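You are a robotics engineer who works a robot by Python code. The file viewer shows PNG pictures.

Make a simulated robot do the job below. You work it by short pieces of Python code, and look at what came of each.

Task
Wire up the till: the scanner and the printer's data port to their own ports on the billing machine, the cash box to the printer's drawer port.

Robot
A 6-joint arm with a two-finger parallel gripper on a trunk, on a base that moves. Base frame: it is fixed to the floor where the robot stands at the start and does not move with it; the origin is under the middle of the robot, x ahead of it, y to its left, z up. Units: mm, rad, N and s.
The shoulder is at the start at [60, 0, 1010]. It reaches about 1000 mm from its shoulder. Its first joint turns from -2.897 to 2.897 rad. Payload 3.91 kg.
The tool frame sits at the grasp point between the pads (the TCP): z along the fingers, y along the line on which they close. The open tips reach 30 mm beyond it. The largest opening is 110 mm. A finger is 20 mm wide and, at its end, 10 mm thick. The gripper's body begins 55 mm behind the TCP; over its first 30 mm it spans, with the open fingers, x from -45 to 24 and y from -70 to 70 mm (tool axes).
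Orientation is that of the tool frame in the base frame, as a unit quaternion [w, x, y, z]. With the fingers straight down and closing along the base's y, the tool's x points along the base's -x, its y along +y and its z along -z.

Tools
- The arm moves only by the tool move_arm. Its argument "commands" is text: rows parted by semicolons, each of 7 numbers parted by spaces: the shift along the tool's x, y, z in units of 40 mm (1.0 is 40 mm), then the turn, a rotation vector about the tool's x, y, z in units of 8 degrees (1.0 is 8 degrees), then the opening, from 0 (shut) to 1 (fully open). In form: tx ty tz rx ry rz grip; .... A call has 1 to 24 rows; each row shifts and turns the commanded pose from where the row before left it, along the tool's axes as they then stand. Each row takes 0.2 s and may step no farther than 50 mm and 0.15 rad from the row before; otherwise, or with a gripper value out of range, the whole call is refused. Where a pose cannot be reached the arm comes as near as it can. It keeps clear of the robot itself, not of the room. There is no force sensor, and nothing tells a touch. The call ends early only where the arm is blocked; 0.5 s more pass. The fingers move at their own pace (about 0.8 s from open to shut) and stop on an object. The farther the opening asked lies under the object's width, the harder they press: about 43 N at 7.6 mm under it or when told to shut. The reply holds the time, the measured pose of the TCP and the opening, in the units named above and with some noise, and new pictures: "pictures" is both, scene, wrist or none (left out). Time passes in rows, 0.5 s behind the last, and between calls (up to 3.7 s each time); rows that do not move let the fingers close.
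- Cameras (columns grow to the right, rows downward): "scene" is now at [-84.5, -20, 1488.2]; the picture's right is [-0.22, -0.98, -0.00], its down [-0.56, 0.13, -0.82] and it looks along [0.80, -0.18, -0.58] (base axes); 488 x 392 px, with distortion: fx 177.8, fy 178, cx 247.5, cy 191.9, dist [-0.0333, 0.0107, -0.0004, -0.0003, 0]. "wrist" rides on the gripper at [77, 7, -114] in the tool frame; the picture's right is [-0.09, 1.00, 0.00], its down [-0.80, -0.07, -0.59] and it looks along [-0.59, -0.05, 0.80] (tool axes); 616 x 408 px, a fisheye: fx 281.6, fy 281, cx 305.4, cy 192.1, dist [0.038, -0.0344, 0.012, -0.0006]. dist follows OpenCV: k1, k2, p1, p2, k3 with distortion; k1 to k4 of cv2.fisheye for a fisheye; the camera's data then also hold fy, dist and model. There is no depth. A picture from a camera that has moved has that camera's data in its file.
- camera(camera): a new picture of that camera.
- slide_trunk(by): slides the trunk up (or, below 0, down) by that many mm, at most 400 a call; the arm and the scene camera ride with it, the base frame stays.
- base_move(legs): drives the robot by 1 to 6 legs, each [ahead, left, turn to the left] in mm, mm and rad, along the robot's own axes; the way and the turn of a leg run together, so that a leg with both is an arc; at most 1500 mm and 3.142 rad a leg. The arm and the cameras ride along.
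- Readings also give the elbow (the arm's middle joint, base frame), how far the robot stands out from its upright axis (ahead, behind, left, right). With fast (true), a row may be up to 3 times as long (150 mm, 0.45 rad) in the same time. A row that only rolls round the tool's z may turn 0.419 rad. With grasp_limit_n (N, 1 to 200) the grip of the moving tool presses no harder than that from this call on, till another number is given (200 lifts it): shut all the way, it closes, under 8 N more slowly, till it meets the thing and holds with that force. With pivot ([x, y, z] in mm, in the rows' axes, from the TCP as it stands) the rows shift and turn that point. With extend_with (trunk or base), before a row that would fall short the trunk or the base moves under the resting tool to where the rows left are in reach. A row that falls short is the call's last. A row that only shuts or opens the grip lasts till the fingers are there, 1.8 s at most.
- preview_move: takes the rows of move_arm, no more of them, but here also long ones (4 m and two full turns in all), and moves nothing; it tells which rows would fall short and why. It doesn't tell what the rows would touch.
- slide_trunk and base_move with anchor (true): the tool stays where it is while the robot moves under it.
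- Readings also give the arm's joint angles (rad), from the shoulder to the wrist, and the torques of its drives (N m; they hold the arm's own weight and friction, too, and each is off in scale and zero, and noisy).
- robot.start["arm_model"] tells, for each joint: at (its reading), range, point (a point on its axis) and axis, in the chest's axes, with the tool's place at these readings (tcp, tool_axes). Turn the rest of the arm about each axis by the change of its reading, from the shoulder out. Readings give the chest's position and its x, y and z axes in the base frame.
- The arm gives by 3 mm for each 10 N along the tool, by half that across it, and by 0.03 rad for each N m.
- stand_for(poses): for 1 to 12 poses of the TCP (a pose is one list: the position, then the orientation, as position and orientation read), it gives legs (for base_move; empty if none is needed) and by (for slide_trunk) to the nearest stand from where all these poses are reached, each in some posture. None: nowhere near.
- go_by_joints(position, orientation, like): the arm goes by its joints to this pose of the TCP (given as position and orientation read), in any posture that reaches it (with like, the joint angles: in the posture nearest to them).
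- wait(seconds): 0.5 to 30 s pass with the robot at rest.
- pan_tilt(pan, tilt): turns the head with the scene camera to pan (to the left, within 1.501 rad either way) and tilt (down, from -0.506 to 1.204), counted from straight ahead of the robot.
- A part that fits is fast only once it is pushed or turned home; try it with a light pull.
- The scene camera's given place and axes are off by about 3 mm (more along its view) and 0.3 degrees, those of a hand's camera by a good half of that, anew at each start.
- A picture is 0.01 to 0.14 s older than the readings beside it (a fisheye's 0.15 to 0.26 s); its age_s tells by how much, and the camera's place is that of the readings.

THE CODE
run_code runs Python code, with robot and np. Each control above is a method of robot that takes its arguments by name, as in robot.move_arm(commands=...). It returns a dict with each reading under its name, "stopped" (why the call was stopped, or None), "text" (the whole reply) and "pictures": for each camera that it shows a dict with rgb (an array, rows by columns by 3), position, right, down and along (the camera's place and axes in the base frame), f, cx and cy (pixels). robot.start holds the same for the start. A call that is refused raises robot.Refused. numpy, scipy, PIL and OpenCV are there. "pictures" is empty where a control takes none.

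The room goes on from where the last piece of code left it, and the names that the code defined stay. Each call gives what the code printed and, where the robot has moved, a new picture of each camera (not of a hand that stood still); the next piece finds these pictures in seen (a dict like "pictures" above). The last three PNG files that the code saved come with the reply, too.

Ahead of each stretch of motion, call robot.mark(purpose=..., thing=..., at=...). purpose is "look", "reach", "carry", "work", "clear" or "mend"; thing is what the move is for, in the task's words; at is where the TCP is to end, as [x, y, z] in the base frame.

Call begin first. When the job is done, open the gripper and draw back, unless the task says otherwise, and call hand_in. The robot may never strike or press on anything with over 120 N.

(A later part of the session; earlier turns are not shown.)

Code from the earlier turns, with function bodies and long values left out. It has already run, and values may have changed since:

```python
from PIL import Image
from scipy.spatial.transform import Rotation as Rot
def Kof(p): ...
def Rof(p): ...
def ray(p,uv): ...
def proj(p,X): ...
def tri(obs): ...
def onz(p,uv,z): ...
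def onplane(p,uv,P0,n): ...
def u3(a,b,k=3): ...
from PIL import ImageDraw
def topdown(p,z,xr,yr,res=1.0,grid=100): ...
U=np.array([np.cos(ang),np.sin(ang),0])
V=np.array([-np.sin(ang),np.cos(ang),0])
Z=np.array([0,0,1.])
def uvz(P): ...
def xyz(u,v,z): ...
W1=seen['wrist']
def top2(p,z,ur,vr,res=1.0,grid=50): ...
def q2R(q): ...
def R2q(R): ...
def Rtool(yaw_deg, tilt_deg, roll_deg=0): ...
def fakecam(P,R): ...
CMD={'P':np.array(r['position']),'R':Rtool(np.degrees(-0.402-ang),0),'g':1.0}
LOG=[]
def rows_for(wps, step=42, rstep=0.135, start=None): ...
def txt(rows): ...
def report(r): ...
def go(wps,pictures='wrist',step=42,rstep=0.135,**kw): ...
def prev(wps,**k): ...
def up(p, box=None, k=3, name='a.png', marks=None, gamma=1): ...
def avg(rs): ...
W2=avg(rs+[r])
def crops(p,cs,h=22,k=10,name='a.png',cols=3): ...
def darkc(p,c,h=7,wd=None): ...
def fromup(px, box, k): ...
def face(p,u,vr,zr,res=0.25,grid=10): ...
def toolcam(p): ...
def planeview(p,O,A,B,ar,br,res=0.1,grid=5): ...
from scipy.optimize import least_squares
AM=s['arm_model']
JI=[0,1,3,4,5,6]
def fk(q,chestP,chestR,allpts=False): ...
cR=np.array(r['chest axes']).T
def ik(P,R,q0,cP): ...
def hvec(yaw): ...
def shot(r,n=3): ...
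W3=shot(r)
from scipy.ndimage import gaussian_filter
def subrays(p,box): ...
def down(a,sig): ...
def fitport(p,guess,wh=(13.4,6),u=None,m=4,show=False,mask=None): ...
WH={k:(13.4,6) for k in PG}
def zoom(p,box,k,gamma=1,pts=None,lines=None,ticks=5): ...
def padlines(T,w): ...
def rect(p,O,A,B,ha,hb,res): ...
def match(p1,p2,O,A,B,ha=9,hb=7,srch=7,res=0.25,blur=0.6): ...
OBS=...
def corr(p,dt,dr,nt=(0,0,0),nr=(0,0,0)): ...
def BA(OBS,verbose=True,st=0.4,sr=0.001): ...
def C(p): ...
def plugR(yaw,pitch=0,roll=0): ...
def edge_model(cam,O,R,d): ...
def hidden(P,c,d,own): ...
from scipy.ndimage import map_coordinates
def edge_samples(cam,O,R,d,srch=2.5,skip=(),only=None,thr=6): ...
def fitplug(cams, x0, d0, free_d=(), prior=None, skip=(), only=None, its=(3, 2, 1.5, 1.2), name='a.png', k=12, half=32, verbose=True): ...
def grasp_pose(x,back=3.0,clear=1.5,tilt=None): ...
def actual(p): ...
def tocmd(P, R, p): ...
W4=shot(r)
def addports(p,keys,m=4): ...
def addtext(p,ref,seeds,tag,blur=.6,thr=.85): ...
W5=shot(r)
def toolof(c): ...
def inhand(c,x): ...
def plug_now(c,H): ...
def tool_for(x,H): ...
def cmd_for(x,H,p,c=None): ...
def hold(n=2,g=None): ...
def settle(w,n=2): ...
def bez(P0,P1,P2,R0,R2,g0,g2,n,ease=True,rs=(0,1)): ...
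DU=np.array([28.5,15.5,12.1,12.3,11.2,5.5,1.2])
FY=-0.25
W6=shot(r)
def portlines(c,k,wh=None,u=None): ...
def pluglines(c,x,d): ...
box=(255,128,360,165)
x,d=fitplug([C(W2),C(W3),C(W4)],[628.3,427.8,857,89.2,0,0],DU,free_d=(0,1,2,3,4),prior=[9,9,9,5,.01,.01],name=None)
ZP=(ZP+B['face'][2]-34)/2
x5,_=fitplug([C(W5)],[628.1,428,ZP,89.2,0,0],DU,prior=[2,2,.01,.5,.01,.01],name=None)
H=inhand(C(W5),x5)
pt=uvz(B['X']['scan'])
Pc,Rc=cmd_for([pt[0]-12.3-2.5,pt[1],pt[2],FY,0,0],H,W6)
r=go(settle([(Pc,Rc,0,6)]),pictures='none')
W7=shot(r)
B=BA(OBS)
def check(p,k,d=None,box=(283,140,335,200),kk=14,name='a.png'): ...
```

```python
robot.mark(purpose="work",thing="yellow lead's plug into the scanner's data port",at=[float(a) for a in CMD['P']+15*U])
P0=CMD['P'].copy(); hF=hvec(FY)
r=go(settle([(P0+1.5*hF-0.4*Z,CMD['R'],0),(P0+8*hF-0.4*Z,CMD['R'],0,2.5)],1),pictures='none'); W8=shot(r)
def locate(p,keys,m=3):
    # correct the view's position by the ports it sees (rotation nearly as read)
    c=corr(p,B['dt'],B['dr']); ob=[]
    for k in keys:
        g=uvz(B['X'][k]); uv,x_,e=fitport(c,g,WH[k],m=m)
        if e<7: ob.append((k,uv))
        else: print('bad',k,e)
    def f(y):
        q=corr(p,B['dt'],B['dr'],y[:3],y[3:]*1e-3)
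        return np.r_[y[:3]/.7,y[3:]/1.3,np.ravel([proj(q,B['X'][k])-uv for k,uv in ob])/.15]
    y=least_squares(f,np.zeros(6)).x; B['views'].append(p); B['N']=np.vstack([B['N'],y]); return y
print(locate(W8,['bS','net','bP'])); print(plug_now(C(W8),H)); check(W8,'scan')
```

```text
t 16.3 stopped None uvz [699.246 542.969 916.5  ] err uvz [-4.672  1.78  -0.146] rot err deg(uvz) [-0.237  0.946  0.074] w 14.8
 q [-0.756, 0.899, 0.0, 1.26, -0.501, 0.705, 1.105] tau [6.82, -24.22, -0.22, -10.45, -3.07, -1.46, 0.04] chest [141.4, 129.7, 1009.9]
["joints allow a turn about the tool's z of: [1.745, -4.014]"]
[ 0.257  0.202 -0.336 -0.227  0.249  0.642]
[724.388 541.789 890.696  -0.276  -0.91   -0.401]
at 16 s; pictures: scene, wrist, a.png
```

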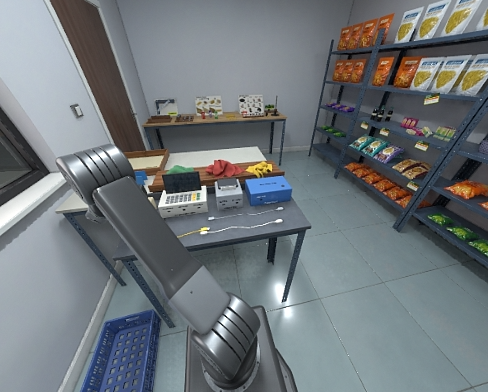

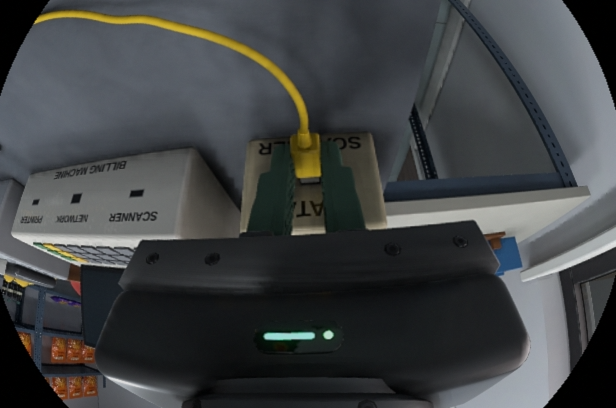

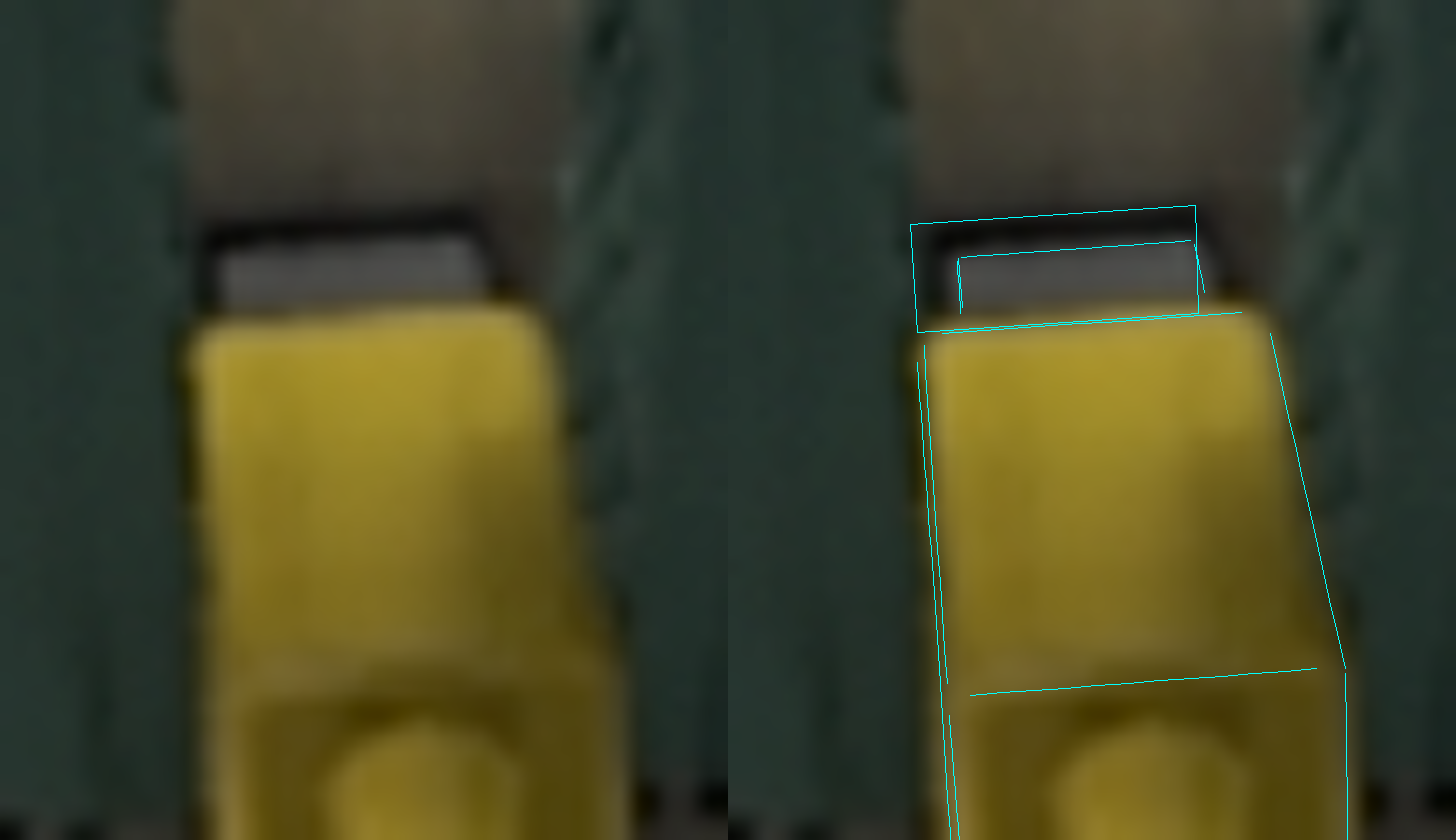

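```python
robot.mark(purpose="mend",thing="yellow lead's plug into the scanner's data port",at=[float(a) for a in CMD['P']-6.8*U])
P0=CMD['P'].copy()
r=go(settle([(P0-6.8*hF+1.0*Z,CMD['R'],0,4)],1),pictures='none'); W9=shot(r,2)
print(locate(W9,['bS','net','bP'])); print(plug_now(C(W9),H))
r=robot.wait(seconds=0.8); report(r); W10=shot(r,2)
print(locate(W10,['bS','net','bP'])); print(plug_now(C(W10),H))
box=(283,165,335,195)
Image.fromarray(np.vstack([np.hstack([zoom(p,box,16,.7,ticks=0)[::-1,::-1] for p in pp]) for pp in[(W7,W8),(W9,W10)]])).save('a.png')
```

```text
t 17.8 stopped None uvz [696.265 541.801 919.1  ] err uvz [-0.853  0.582  1.454] rot err deg(uvz) [ 0.19  -0.046  0.133] w 14.8
 q [-0.761, 0.887, 0.0, 1.29, -0.536, 0.681, 1.143] tau [-0.18, -23.22, -0.29, -6.5, -0.91, -0.09, -0.04] chest [142.8, 128.2, 1009.8]
["joints allow a turn about the tool's z of: [1.745, -4.014]"]
bad bS 14.583576863114214
bad net 19.011191619123906
[ 1.777  0.38  -0.699  0.922 -0.47   2.09 ]
[722.623 541.859 892.632  -0.193   0.159  -0.077]
t 18.6 stopped None uvz [696.397 541.748 919.   ] err uvz [-0.722  0.529  1.354] rot err deg(uvz) [ 0.19  -0.046  0.133] w 14.8
 q [-0.761, 0.887, 0.0, 1.29, -0.536, 0.682, 1.143] tau [0.04, -23.71, -0.33, -6.27, -1.05, -0.17, -0.02] chest [142.9, 128.3, 1009.8]
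[ 1.135  0.207 -0.514  0.215 -0.101  1.567]
[722.142 541.283 892.651  -0.238   0.13   -0.133]
at 19 s; pictures: scene, wrist, a.png
```

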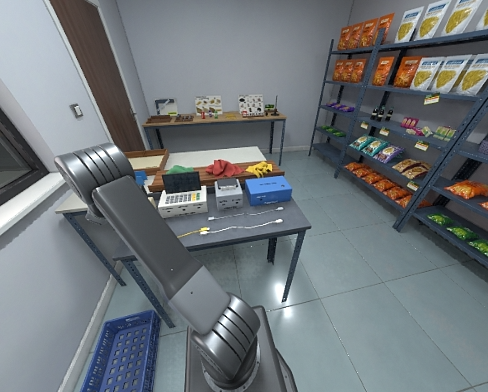

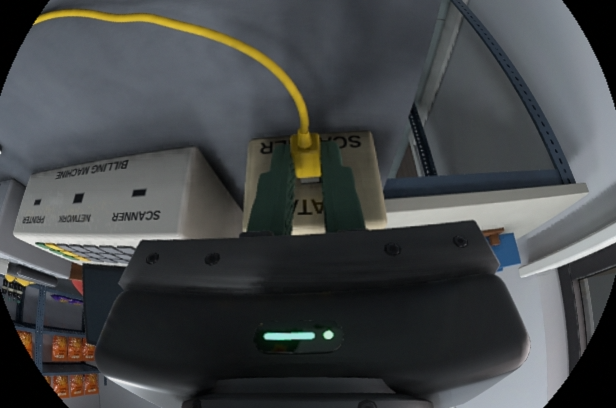

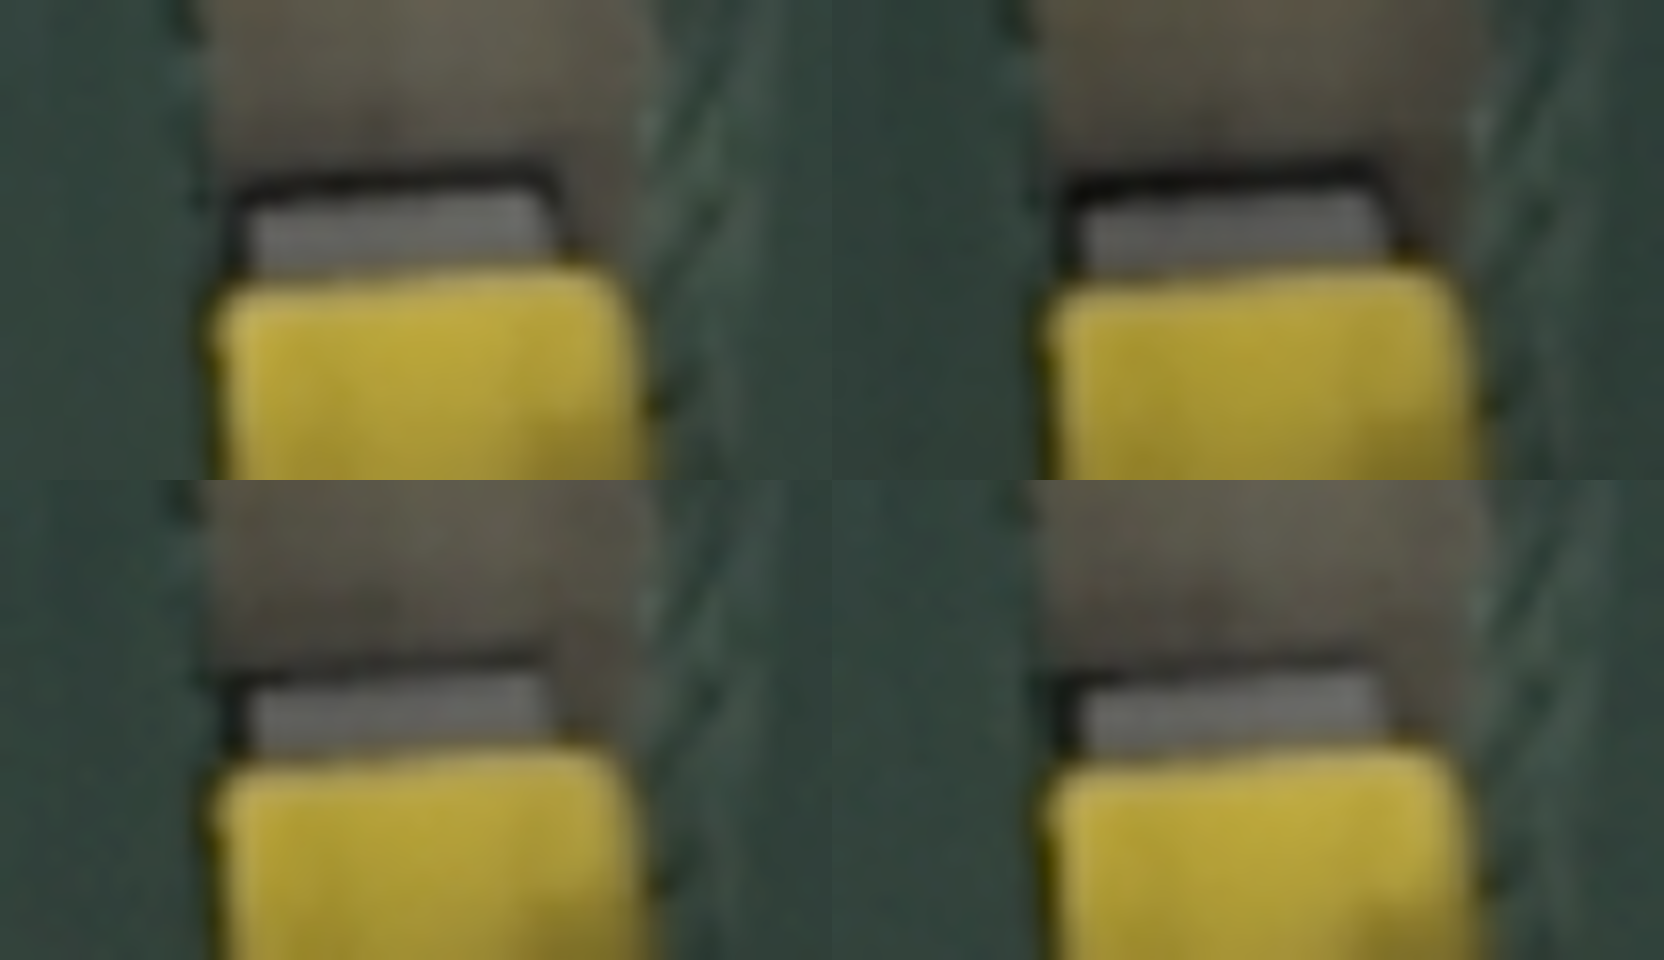

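```python
cP0=np.array([142.2,128.2,1010.3])
def relshift(p,ref,seeds,u=737.2,blur=.4):
    # shift of face texture of p against ref, both through their located cameras
    return np.array([m[3] for m in (match(C(ref),C(p),xyz(u,v,z),V,Z,ha=6,hb=6,srch=3,res=.15,blur=blur) for v,z in seeds) if m])
for nm,p in [('W6',W6),('W7',W7),('W8',W8),('W9',W9),('W10',W10)]:
    Pf,Rf=fk(p['q'],cP0,cR); Pi,Ri=toolof(C(p))
    pl=lambda P,R:uvz(P+R@H[0])
    print(nm,'cmd',pl(p['cmdP'],p['cmdR']),'fk',pl(Pf,Rf),'img',pl(Pi,Ri),'raw',plug_now(corr(p,B['dt'],B['dr']),H)[:3],relshift(p,W7,[(575,862),(511,862),(543,914)]).ravel())
for l in LOG[-3:]: print(l['text'])
for nm,p in [('W5',W5),('W6',W6),('W7',W7),('W8',W8),('W10',W10)]:
    print(nm,p['rgb'][176:192,304:315].mean((1,2)).round())
```

```text
W6 cmd [712.953 544.202 892.461] fk [714.878 545.729 894.088] img [713.019 546.063 893.265] raw [713.081 546.009 893.317] [ 0.74  -1.074  0.446 -0.917  0.749 -0.816]
W7 cmd [722.467 540.858 890.937] fk [723.601 541.704 892.384] img [722.509 542.007 892.16 ] raw [722.532 541.654 893.148] [ 0.016 -0.012  0.003 -0.022  0.001  0.   ]
W8 cmd [730.467 540.823 890.537] fk [727.16  542.514 891.272] img [724.388 541.789 890.696] raw [724.238 541.434 891.051] [ 0.081 -0.447  0.07  -0.456  0.104 -0.491]
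W9 cmd [723.667 540.853 891.537] fk [723.528 541.893 893.471] img [722.623 541.859 892.632] raw [721.117 540.402 893.329] [ 0.736 -0.2    0.566 -0.22   0.519 -0.168]
W10 cmd [723.667 540.853 891.537] fk [723.441 541.675 893.422] img [722.142 541.283 892.651] raw [721.167 540.388 893.165] [ 0.287 -0.447  0.27  -0.406  0.186 -0.447]
t: 15.2
position: [853.2, 224.6, 917.8]
orientation: [0.23, 0.197, 0.952, -0.049]
width: 14.8
joint angles: [-0.761, 0.89, 0.0, 1.285, -0.531, 0.688, 1.138]
joint torques: [-0.31, -23.76, -0.32, -6.26, -1.1, -0.15, 0.02]
elbow: [479.1, 214.1, 1322.2]
joints allow a turn about the tool's z of: [1.745, -4.014]
trunk travel left (down, up): [-425.0, 115.0]
robot x, y, heading: [139.9, 125.6, -0.403]
stands out: [643.0, 280.0, 454.0, 280.0]
chest position: [142.2, 129.3, 1010.9]
chest axes: [[0.9216, -0.3882, -0.0012], [0.3882, 0.9216, -0.0014], [0.0016, 0.0009, 1.0]]
head pan, tilt: [-0.222, 0.618]
t: 16.3
position: [856.6, 223.6, 916.5]
orientation: [0.223, 0.197, 0.953, -0.05]
width: 14.8
joint angles: [-0.756, 0.899, 0.0, 1.26, -0.501, 0.705, 1.105]
joint torques: [6.82, -24.22, -0.22, -10.45, -3.07, -1.46, 0.04]
elbow: [484.3, 210.4, 1316.5]
joints allow a turn about the tool's z of: [1.745, -4.014]
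trunk travel left (down, up): [-425.0, 115.0]
robot x, y, heading: [139.7, 125.7, -0.403]
stands out: [646.0, 280.0, 456.0, 280.0]
chest position: [141.4, 129.7, 1009.9]
chest axes: [[0.9218, -0.3876, 0.0002], [0.3876, 0.9218, -0.0015], [0.0004, 0.0014, 1.0]]
head pan, tilt: [-0.222, 0.618]
t: 17.8
position: [853.4, 223.7, 919.1]
orientation: [0.232, 0.197, 0.951, -0.048]
width: 14.8
joint angles: [-0.761, 0.887, 0.0, 1.29, -0.536, 0.681, 1.143]
joint torques: [-0.18, -23.22, -0.29, -6.5, -0.91, -0.09, -0.04]
elbow: [477.7, 209.6, 1322.9]
joints allow a turn about the tool's z of: [1.745, -4.014]
trunk travel left (down, up): [-425.0, 115.0]
robot x, y, heading: [140.0, 125.6, -0.403]
stands out: [643.0, 280.0, 452.0, 280.0]
chest position: [142.8, 128.2, 1009.8]
chest axes: [[0.9216, -0.3882, -0.0011], [0.3882, 0.9216, -0.0014], [0.0015, 0.0009, 1.0]]
head pan, tilt: [-0.222, 0.618]
W5 [172. 196. 208. 211. 211. 201. 174. 122. 111. 114. 115. 115. 115. 115.
 115. 116.]
W6 [116.  92.  66.  66.  69.  64.  48.  15.   3.   3.   3.   3.  18.  44.
  64.  70.]
W7 [106.  85.  63.  64.  66.  60.  42.  15.  23.  38.  43.  45.  47.  50.
  53.  54.]
W8 [96. 75. 54. 54. 55. 49. 33. 10. 15. 27. 35. 38. 40. 42. 45. 46.]
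W10 [106.  85.  63.  65.  68.  61.  44.  29.  36.  42.  43.  44.  47.  50.
  53.  55.]
at 19 s; pictures: none, as the robot has not moved
```

```python
robot.mark(purpose="work",thing="yellow lead's plug into the scanner's data port",at=[float(a) for a in CMD['P']+14*U])
P0=CMD['P'].copy()
r=go([(P0+1.0*hF-0.7*Z+0.5*V,CMD['R'],0),(P0+2.6*hF-0.7*Z+0.5*V,CMD['R'],0,1)],pictures='none'); W11=shot(r,2)
def status(p,keys):
    y=locate(p,keys,m=5); Pf,Rf=fk(p['q'],cP0,cR); pl=lambda P,R:uvz(P+R@H[0])
    print('cmd',pl(p['cmdP'],p['cmdR']),'fk',pl(Pf,Rf),'img',plug_now(C(p),H),'corr',y)
    print('rows',p['rgb'][176:192,304:315].mean((1,2)).round())
status(W11,['bS','net','bP'])
def strip(ps,name='a.png',box=(283,165,335,195)):
    ims=[zoom(p,box,16,.7,ticks=0)[::-1,::-1] for p in ps]
    if len(ims)%2: ims.append(ims[0]*0)
    Image.fromarray(np.vstack([np.hstack(ims[i:i+2]) for i in range(0,len(ims),2)])).save(name)
strip([W10,W11])
```

```text
t 19.9 stopped None uvz [698.616 542.917 917.3  ] err uvz [-1.103  1.209  0.354] rot err deg(uvz) [0.163 0.09  0.15 ] w 14.8
 q [-0.757, 0.892, 0.0, 1.279, -0.531, 0.684, 1.136] tau [1.32, -23.04, -0.23, -6.88, -1.09, -0.24, -0.05] chest [142.7, 128.3, 1009.8]
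["joints allow a turn about the tool's z of: [1.745, -4.014]"]
cmd [726.267 541.342 890.837] fk [727.1   541.868 893.471] img [725.294 541.526 891.54   -0.299   0.095  -0.131] corr [-0.05   0.408 -0.034 -0.976  0.515  0.325]
rows [107.  84.  61.  61.  62.  54.  39.  33.  38.  41.  41.  44.  46.  49.
  51.  53.]
at 20 s; pictures: scene, wrist, a.png
```

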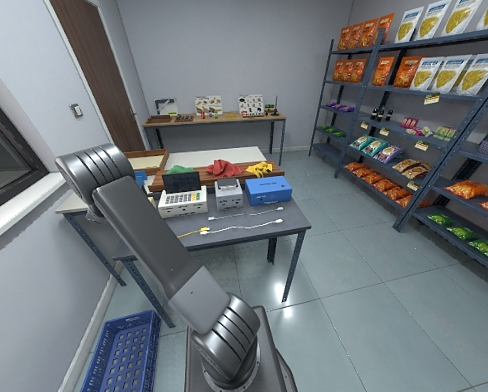

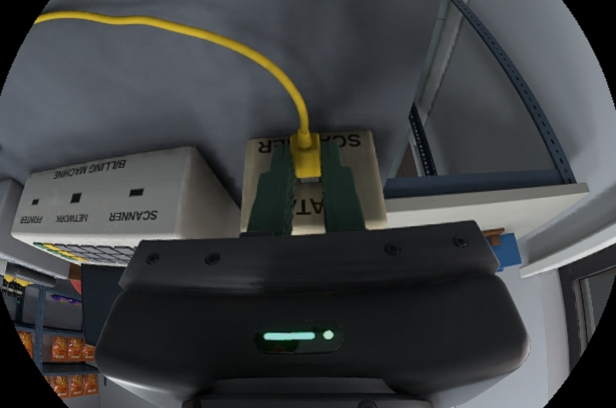

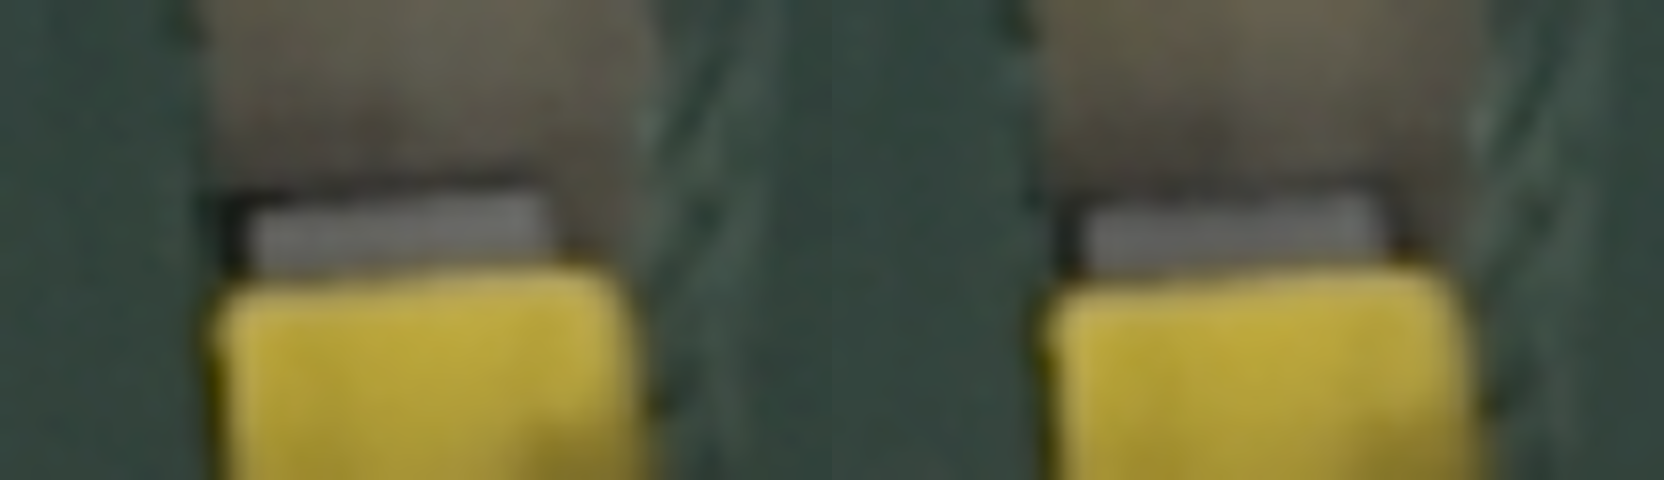

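```python
P0=CMD['P'].copy()
r=go([(P0+4*hF,CMD['R'],0,2)],pictures='none'); W12=shot(r,2); status(W12,['bS','net','bP']); strip([W11,W12])
```

```text
t 20.7 stopped None uvz [700.9   542.917 919.5  ] err uvz [-2.818  1.227  2.554] rot err deg(uvz) [ 0.014  0.4   -0.002] w 14.8
 q [-0.756, 0.897, 0.0, 1.265, -0.515, 0.698, 1.121] tau [3.79, -23.04, -0.15, -8.77, -1.95, -1.08, -0.05] chest [140.9, 129.5, 1010.3]
["joints allow a turn about the tool's z of: [1.745, -4.014]"]
cmd [730.267 541.324 890.837] fk [728.157 542.317 892.746] img [726.122 541.656 892.285  -0.397  -0.284  -0.277] corr [-0.475 -0.5    0.168 -0.491  0.193 -0.055]
rows [104.  81.  58.  57.  57.  51.  42.  37.  38.  39.  40.  43.  45.  46.
  48.  50.]
at 21 s; pictures: scene, wrist, a.png
```

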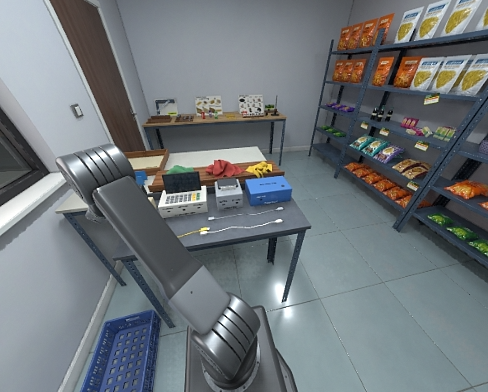

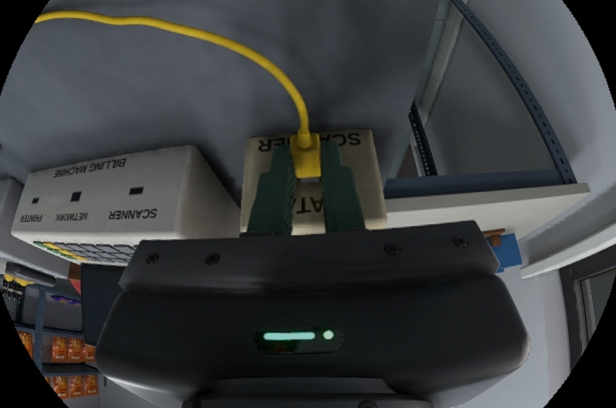

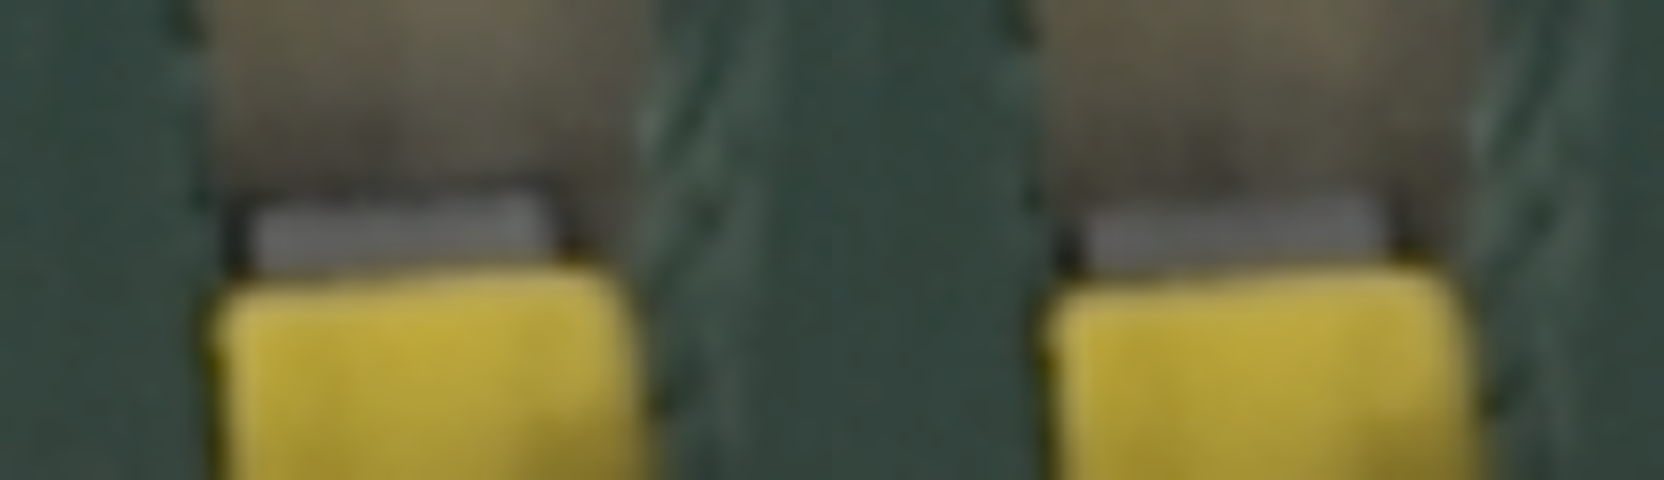

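```python
def hp(p):
    if 'hp' not in p:
        g=np.log(p['rgb'].astype(float)@[.3,.59,.11]+12); p['hp']=gaussian_filter(g,.7)-gaussian_filter(g,3.0)
    return p['hp']
def facepts(regs,step=.7):
    P=[]
    for v0,v1,z0,z1 in regs:
        vv,zz=np.meshgrid(np.arange(v0,v1,step),np.arange(z0,z1,step)); vv=vv.ravel();zz=zz.ravel()
        P.append((B['face'][0]+B['face'][1]*1e-3*(vv-250))[:,None]*U+vv[:,None]*V+zz[:,None]*Z)
    return P
def samp(p,c,P): uv=proj(c,P); return map_coordinates(hp(p),[uv[:,1],uv[:,0]],order=3,mode='nearest')
def align(p,ref,regs,store=True,y0=None,cref=None):
    Ps=facepts(regs); cref=cref or C(ref); T=[samp(ref,cref,P) for P in Ps]
    from scipy.ndimage import spline_filter
    sp=spline_filter(hp(p),3)
    def f(y):
        q=corr(p,B['dt'],B['dr'],y[:3],y[3:]*1e-3); res=[y[:3]/1.0,y[3:]/1.5]
        for P,t in zip(Ps,T):
            uv=proj(q,P); a=map_coordinates(sp,[uv[:,1],uv[:,0]],order=3,mode='nearest',prefilter=False)
            res.append((a/a.std()-t/t.std())/0.5)
        return np.concatenate(res)
    if y0 is None:
        y0=np.zeros(6)
        for q,n_ in zip(B['views'],B['N']):
            if q is p: y0=n_.copy()
    o=least_squares(f,y0,diff_step=None,x_scale=1.0); y=o.x
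    if store:
        i=[i for i,q in enumerate(B['views']) if q is p]
        if i: B['N'][i[0]]=y
        else: B['views'].append(p); B['N']=np.vstack([B['N'],y])
    return y,np.sqrt(np.mean(o.fun[6:]**2))*.5
REG_SC=[(569,580,856,868),(505,517,856,868),(539,548,907,919)]
REG_BILL=[(382,433,905,920),(398,416,886,898),(305,360,905,920),(323,341,884,900),(282,388,856,868),(235,282,905,920),(248,266,886,898)]
Image.fromarray(np.vstack([np.array(face(C(p),737.2,(490,600),(845,935),.2,5)) for p in (W7,W12)])).save('a.png')
for nm,p in [('W6',W6),('W7',W7),('W8',W8),('W10',W10),('W11',W11),('W12',W12)]:
    y,e=align(p,W7,REG_BILL,store=False); a=plug_now(corr(p,B['dt'],B['dr'],y[:3],y[3:]*1e-3),H)
    y,e2=align(p,W7,REG_BILL+REG_SC,store=p is not W7); b=plug_now(corr(p,B['dt'],B['dr'],y[:3],y[3:]*1e-3),H)
    print(nm,a,round(e,2),'|',b,round(e2,2))
```

```text
W6 [713.281 545.504 893.843  -0.358  -1.23    0.358] 0.23 | [713.487 545.407 893.81   -0.389  -1.248   0.36 ] 0.22
W7 [722.511 542.007 892.159  -0.206  -0.111  -0.199] 0.0 | [722.51  542.007 892.16   -0.206  -0.112  -0.199] 0.0
W8 [724.188 541.797 891.187  -0.261  -0.753  -0.356] 0.16 | [724.294 541.72  891.143  -0.274  -0.776  -0.36 ] 0.15
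W10 [721.923 541.123 893.153  -0.173   0.111  -0.07 ] 0.22 | [722.152 541.004 893.078  -0.208   0.094  -0.078] 0.21
W11 [724.554 541.836 892.277  -0.214   0.119  -0.068] 0.21 | [724.785 541.684 892.148  -0.243   0.095  -0.087] 0.21
W12 [725.381 541.841 893.059  -0.28   -0.214  -0.181] 0.18 | [725.646 541.684 892.979  -0.317  -0.245  -0.186] 0.19
at 21 s; pictures: a.png
```

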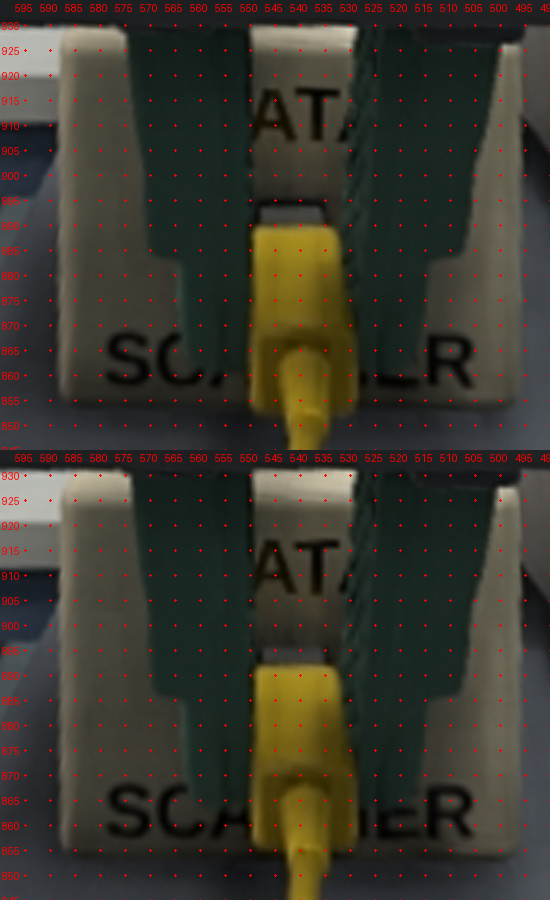

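```python
def jac(q,pt):
    T=np.eye(4); J=[]
    for i in JI:
        a=np.array(AM['axis'][i]);a=a/np.linalg.norm(a);p=np.array(AM['point'][i])
        aw=cR@T[:3,:3]@a; pw=cR@(T[:3,:3]@p+T[:3,3])+cP0
        J.append(np.r_[np.cross(aw,pt-pw)/1000,aw])
        Rr=Rot.from_rotvec(a*(q[i]-AM['at'][i])).as_matrix(); M=np.eye(4);M[:3,:3]=Rr;M[:3,3]=p-Rr@p; T=T@M
    return np.array(J)
def wrench(p,tau0):
    P,R=fk(p['q'],cP0,cR); tip=P+R@(H[0]+12*H[1][:,0]); J=jac(p['q'],tip); dt=(np.array(p['tau'])-tau0)[JI]
    w=np.linalg.solve(J,dt); F=np.linalg.lstsq(J[:,:3],dt,rcond=None)
    print('push F uvz',uvz(w[:3]),'M about tip',uvz(w[3:]),'| force-only at tip',uvz(F[0]),'resid',dt-J[:,:3]@F[0])
tau0=np.mean([p['tau'] for p in (W7,W9,W10)],0)
for p in (W8,W11,W12): wrench(p,tau0)
Image.fromarray(np.hstack([zoom(W1,(505,215,570,280),12),zoom(W2,(500,170,565,235),12)])).save('a.png')
sc=robot.camera(camera='scene')['pictures']['scene']
Image.fromarray(zoom(sc,(100,150,220,250),10,.8,ticks=10)).save('b.png')
```

```text
push F uvz [15.565 -2.184 -1.507] M about tip [ 0.136 -0.603  0.063] | force-only at tip [16.385 -1.57  -0.95 ] resid [ 0.003 -0.026  0.115 -0.136 -0.161  0.022]
push F uvz [ 3.967 -0.134 -0.671] M about tip [0.046 0.58  0.066] | force-only at tip [ 3.319 -0.39  -1.128] resid [ 0.018 -0.002 -0.063  0.188  0.041 -0.045]
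push F uvz [10.668 -0.249 -2.074] M about tip [0.171 0.142 0.13 ] | force-only at tip [10.616 -0.021 -2.106] resid [ 0.025 -0.024  0.023  0.1   -0.084 -0.034]
at 21 s; pictures: a.png, b.png
```

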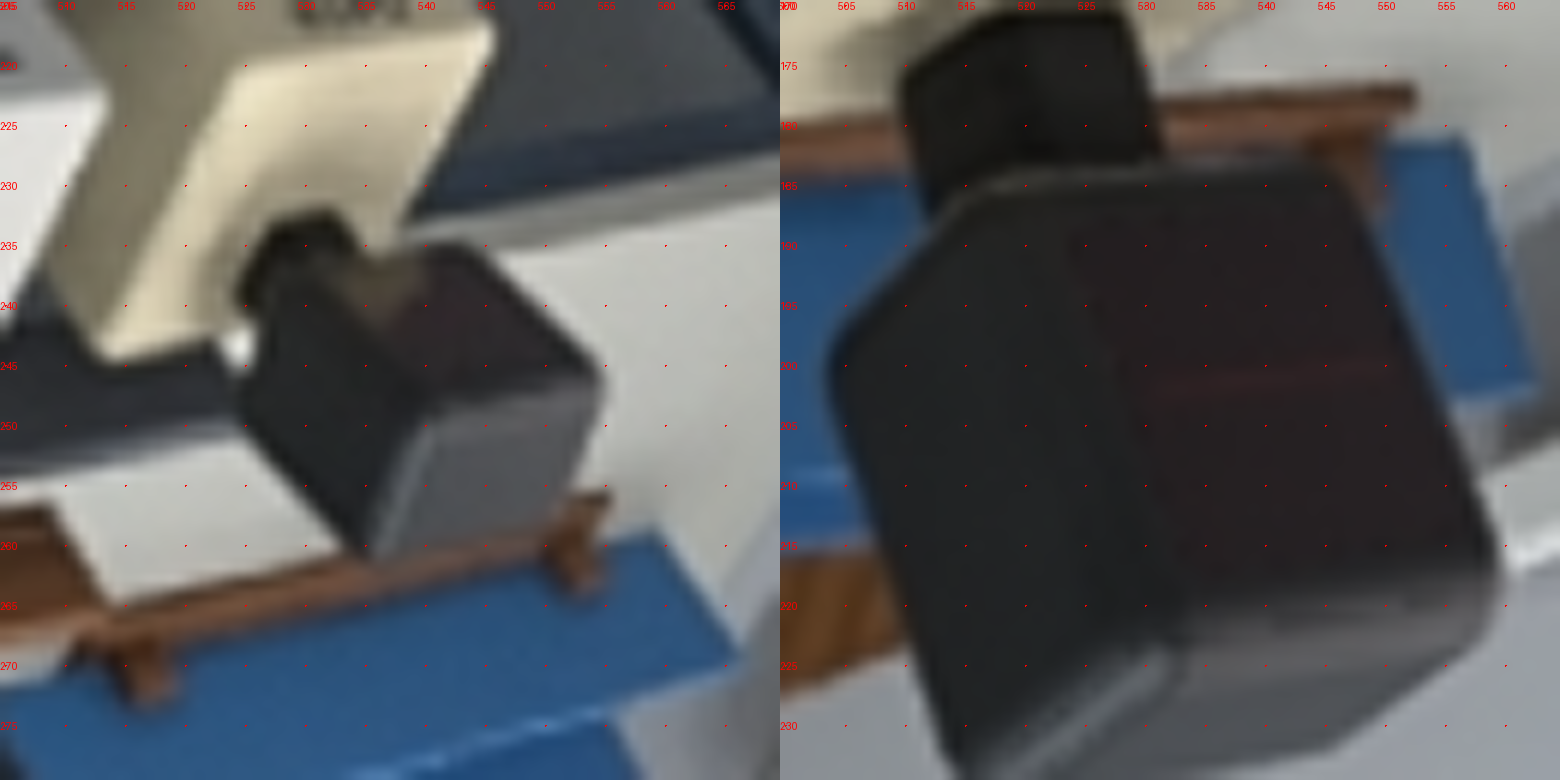

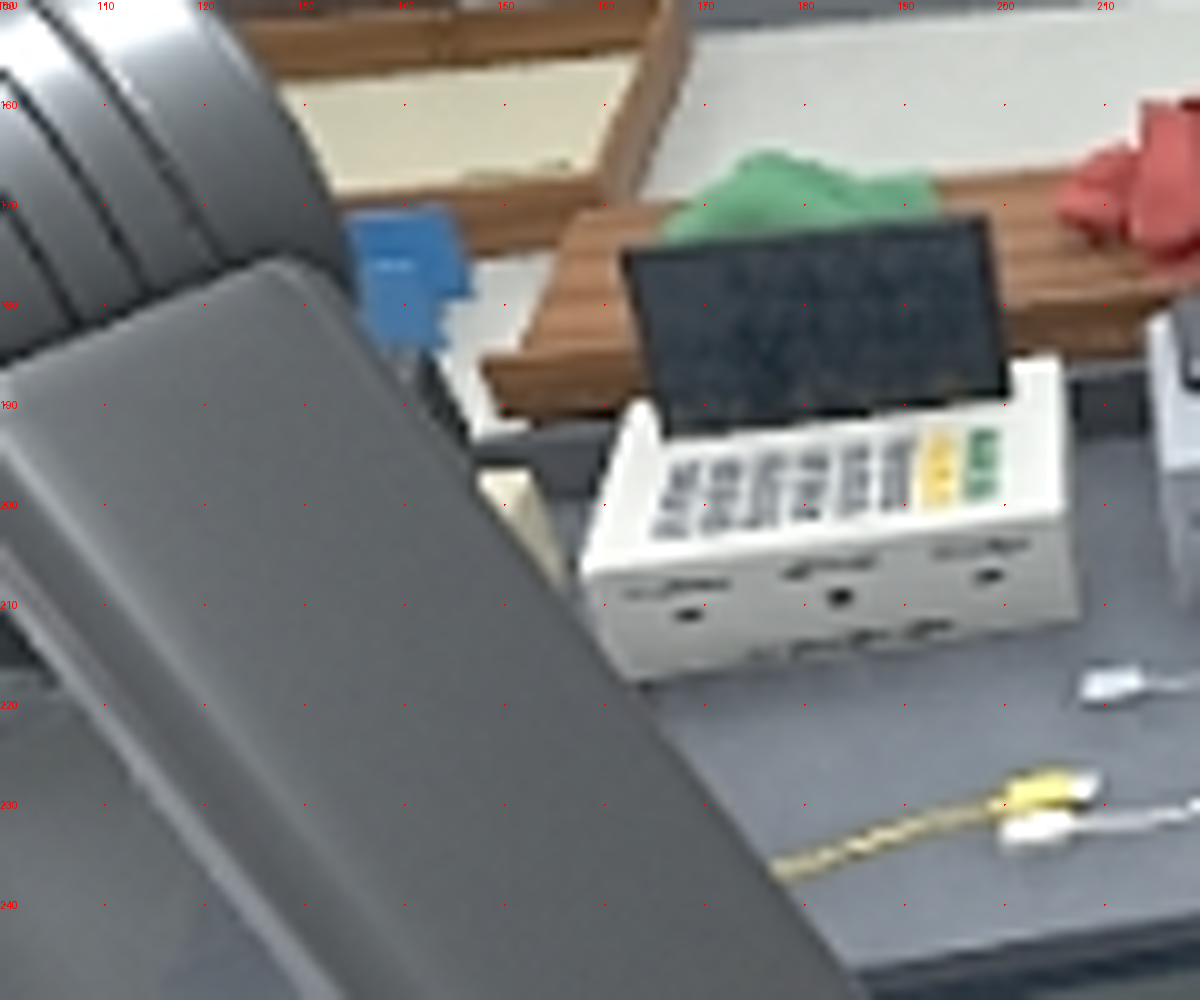

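```python
def facez(p,u,vr,zr,res,gain=2.2,grid=1):
    q=dict(C(p)); q['rgb']=np.clip(p['rgb']*gain,0,255).astype(np.uint8)
    im=face(q,u,vr,zr,res,0); d=ImageDraw.Draw(im)
    for z in range(int(zr[0])+1,int(zr[1])):
        r_=(zr[1]-z)/res; d.text((1,r_-5),str(z),fill='red'); d.line([(22,r_),(40,r_)],fill='red'); d.line([(im.width-20,r_),(im.width,r_)],fill='red')
    for v in range(int(vr[0])+1,int(vr[1]),2):
        c=(vr[1]-v)/res; d.text((c-8,1),str(v),fill='red'); d.line([(c,12),(c,24)],fill='red')
    return np.array(im)
ims=[facez(p,737.2,(530,554),(886,900),.04) for p in (W6,W7,W8,W10,W11,W12)]
Image.fromarray(np.vstack([np.hstack(ims[:3]),np.hstack(ims[3:])])).save('a.png')
import matplotlib
```

```text
Traceback (most recent call last):
  File "code35", line 12, in <module>
    import matplotlib
ModuleNotFoundError: No module named 'matplotlib'
at 21 s; pictures: a.png
```

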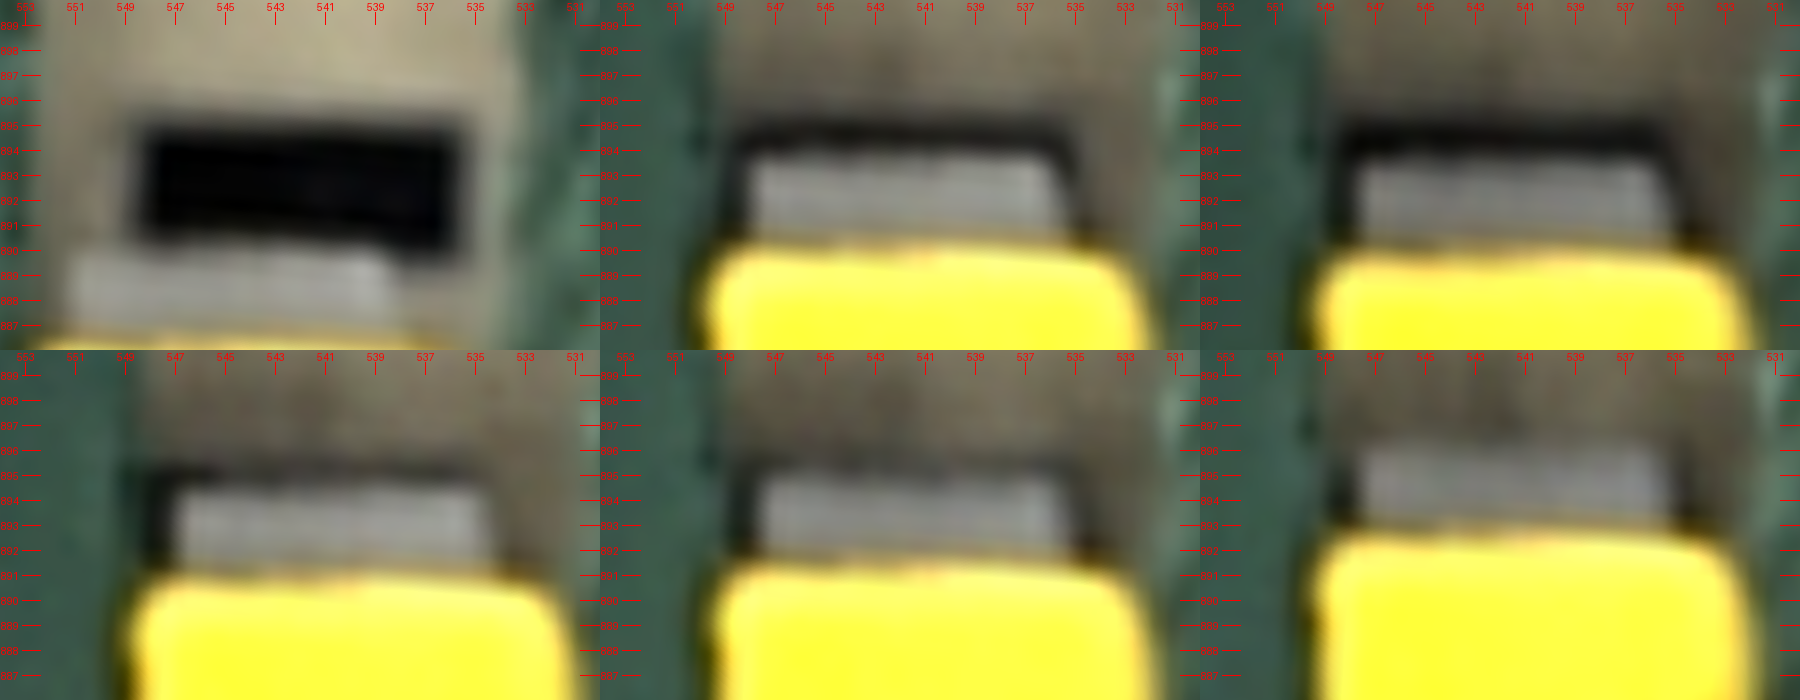

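```python
c2_=C(W2)
DR=np.array([28.3,15.6,12.1,11.3,11.3,7.6,1.2]); DUS=np.array([28.3,15.6,12.1,12,12,4.5,1.2])
ims=[]
for nm,g,yaw in [('yL',(628.2,427.4),89.2),('yR',(622,30),-90),('gL',(674,216),90),('wL',(587,252),90)]:
    x,_=fitplug([c2_],[g[0],g[1],857.3,yaw,0,0],DR,prior=[9,9,.01,3,.01,.01],only=[f'B{a}{b}{c}' for a in 'xyz' for b in '01' for c in '01'],its=(4,3,2,1.2),name=None)
    O=xyz(*x[:3]);R=plugR(*x[3:]); sg=1 if (c2_['position']-O)@R[:,1]>0 else -1
    q=dict(c2_); q['rgb']=(255*np.clip(c2_['rgb']/200.,0,1)**.75).astype(np.uint8)
    im=planeview(q,O+sg*5.8*R[:,1],R[:,0],-Z,(-12,20),(-22,12),.04,2); ImageDraw.Draw(im).text((40,20),nm,fill='cyan'); ims.append(np.array(im))
    globals()['x_'+nm]=x
Image.fromarray(np.vstack([np.hstack(ims[:2]),np.hstack(ims[2:])])).save('a.png')
```

```text
pose [628.402 428.121 857.3    89.251  -0.     -0.   ] sd [0.356 0.247 0.01  1.299 0.01  0.01 ] dims [28.3 15.6 12.1 11.3 11.3  7.6  1.2] rms 0.47 [57]
pose [624.525  28.204 857.3   -90.2    -0.      0.   ] sd [0.348 0.245 0.01  1.27  0.01  0.01 ] dims [28.3 15.6 12.1 11.3 11.3  7.6  1.2] rms 0.49 [62]
pose [674.791 215.383 857.3    89.069   0.     -0.   ] sd [0.437 0.252 0.01  1.628 0.01  0.01 ] dims [28.3 15.6 12.1 11.3 11.3  7.6  1.2] rms 0.88 [61]
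pose [587.315 252.82  857.3    90.334  -0.     -0.   ] sd [0.322 0.126 0.01  1.125 0.01  0.01 ] dims [28.3 15.6 12.1 11.3 11.3  7.6  1.2] rms 0.64 [65]
at 21 s; pictures: a.png
```

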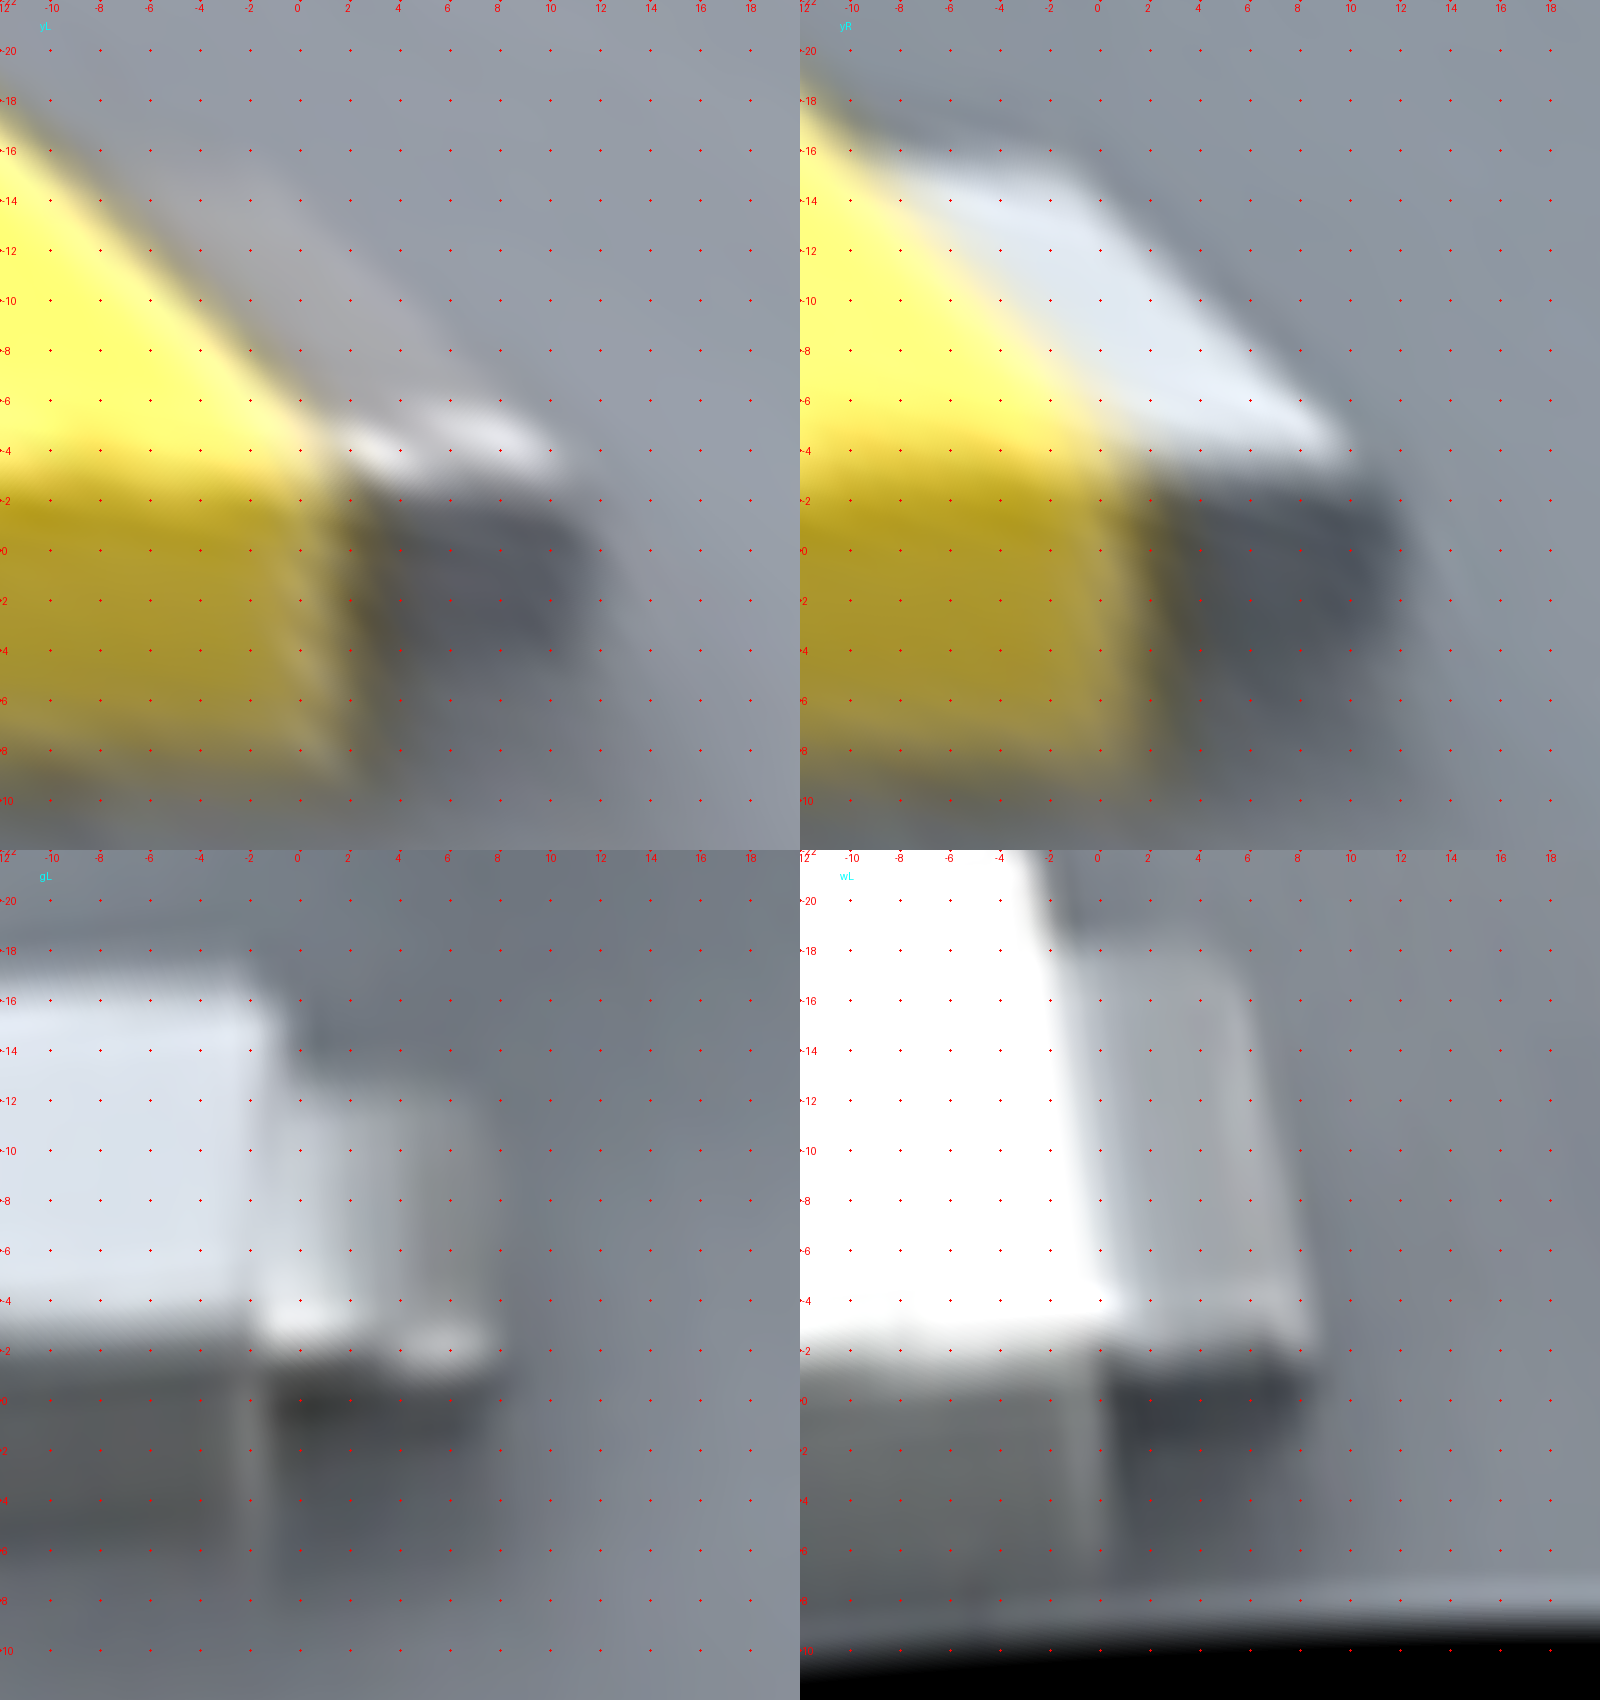

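```python
top2(sc,859,(500,780),(-300,620),0.5,50).save('a.png')
for nm,p,yaw,tl in [('lift',(625,265,1285),70,27),('right',(630,-205,1285),70,27),('right',(630,-205,1285),80,18),('right',(635,-205,1285),60,22),('right',(635,-205,1285),90,12),('mid',(630,35,1010),70,27)]:
    q,e=ik(xyz(*p),Rtool(yaw,tl),[0,0.5,0,1.0,0.5,1.5,-1.2],cP0); print(nm,p,yaw,tl,q,round(e,2))
```

```text
lift (625, 265, 1285) 70 27 [-0.131  0.307  0.     0.967  0.414  1.628 -1.01 ] 0.0
right (630, -205, 1285) 70 27 [ 0.722  0.95   0.    -0.087  0.639  2.35  -1.497] 0.0
right (630, -205, 1285) 80 18 [ 0.663  1.031  0.    -0.269  0.46   2.476 -1.702] 0.0
right (635, -205, 1285) 60 22 [ 0.691  0.88   0.     0.046  0.484  2.221 -1.436] 0.0
right (635, -205, 1285) 90 12 [ 0.618  1.057  0.    -0.315  0.289  2.492 -1.959] 1.74
mid (630, 35, 1010) 70 27 [ 0.355  0.594  0.     1.335  0.499  1.253 -1.739] 0.0
at 21 s; pictures: a.png
```

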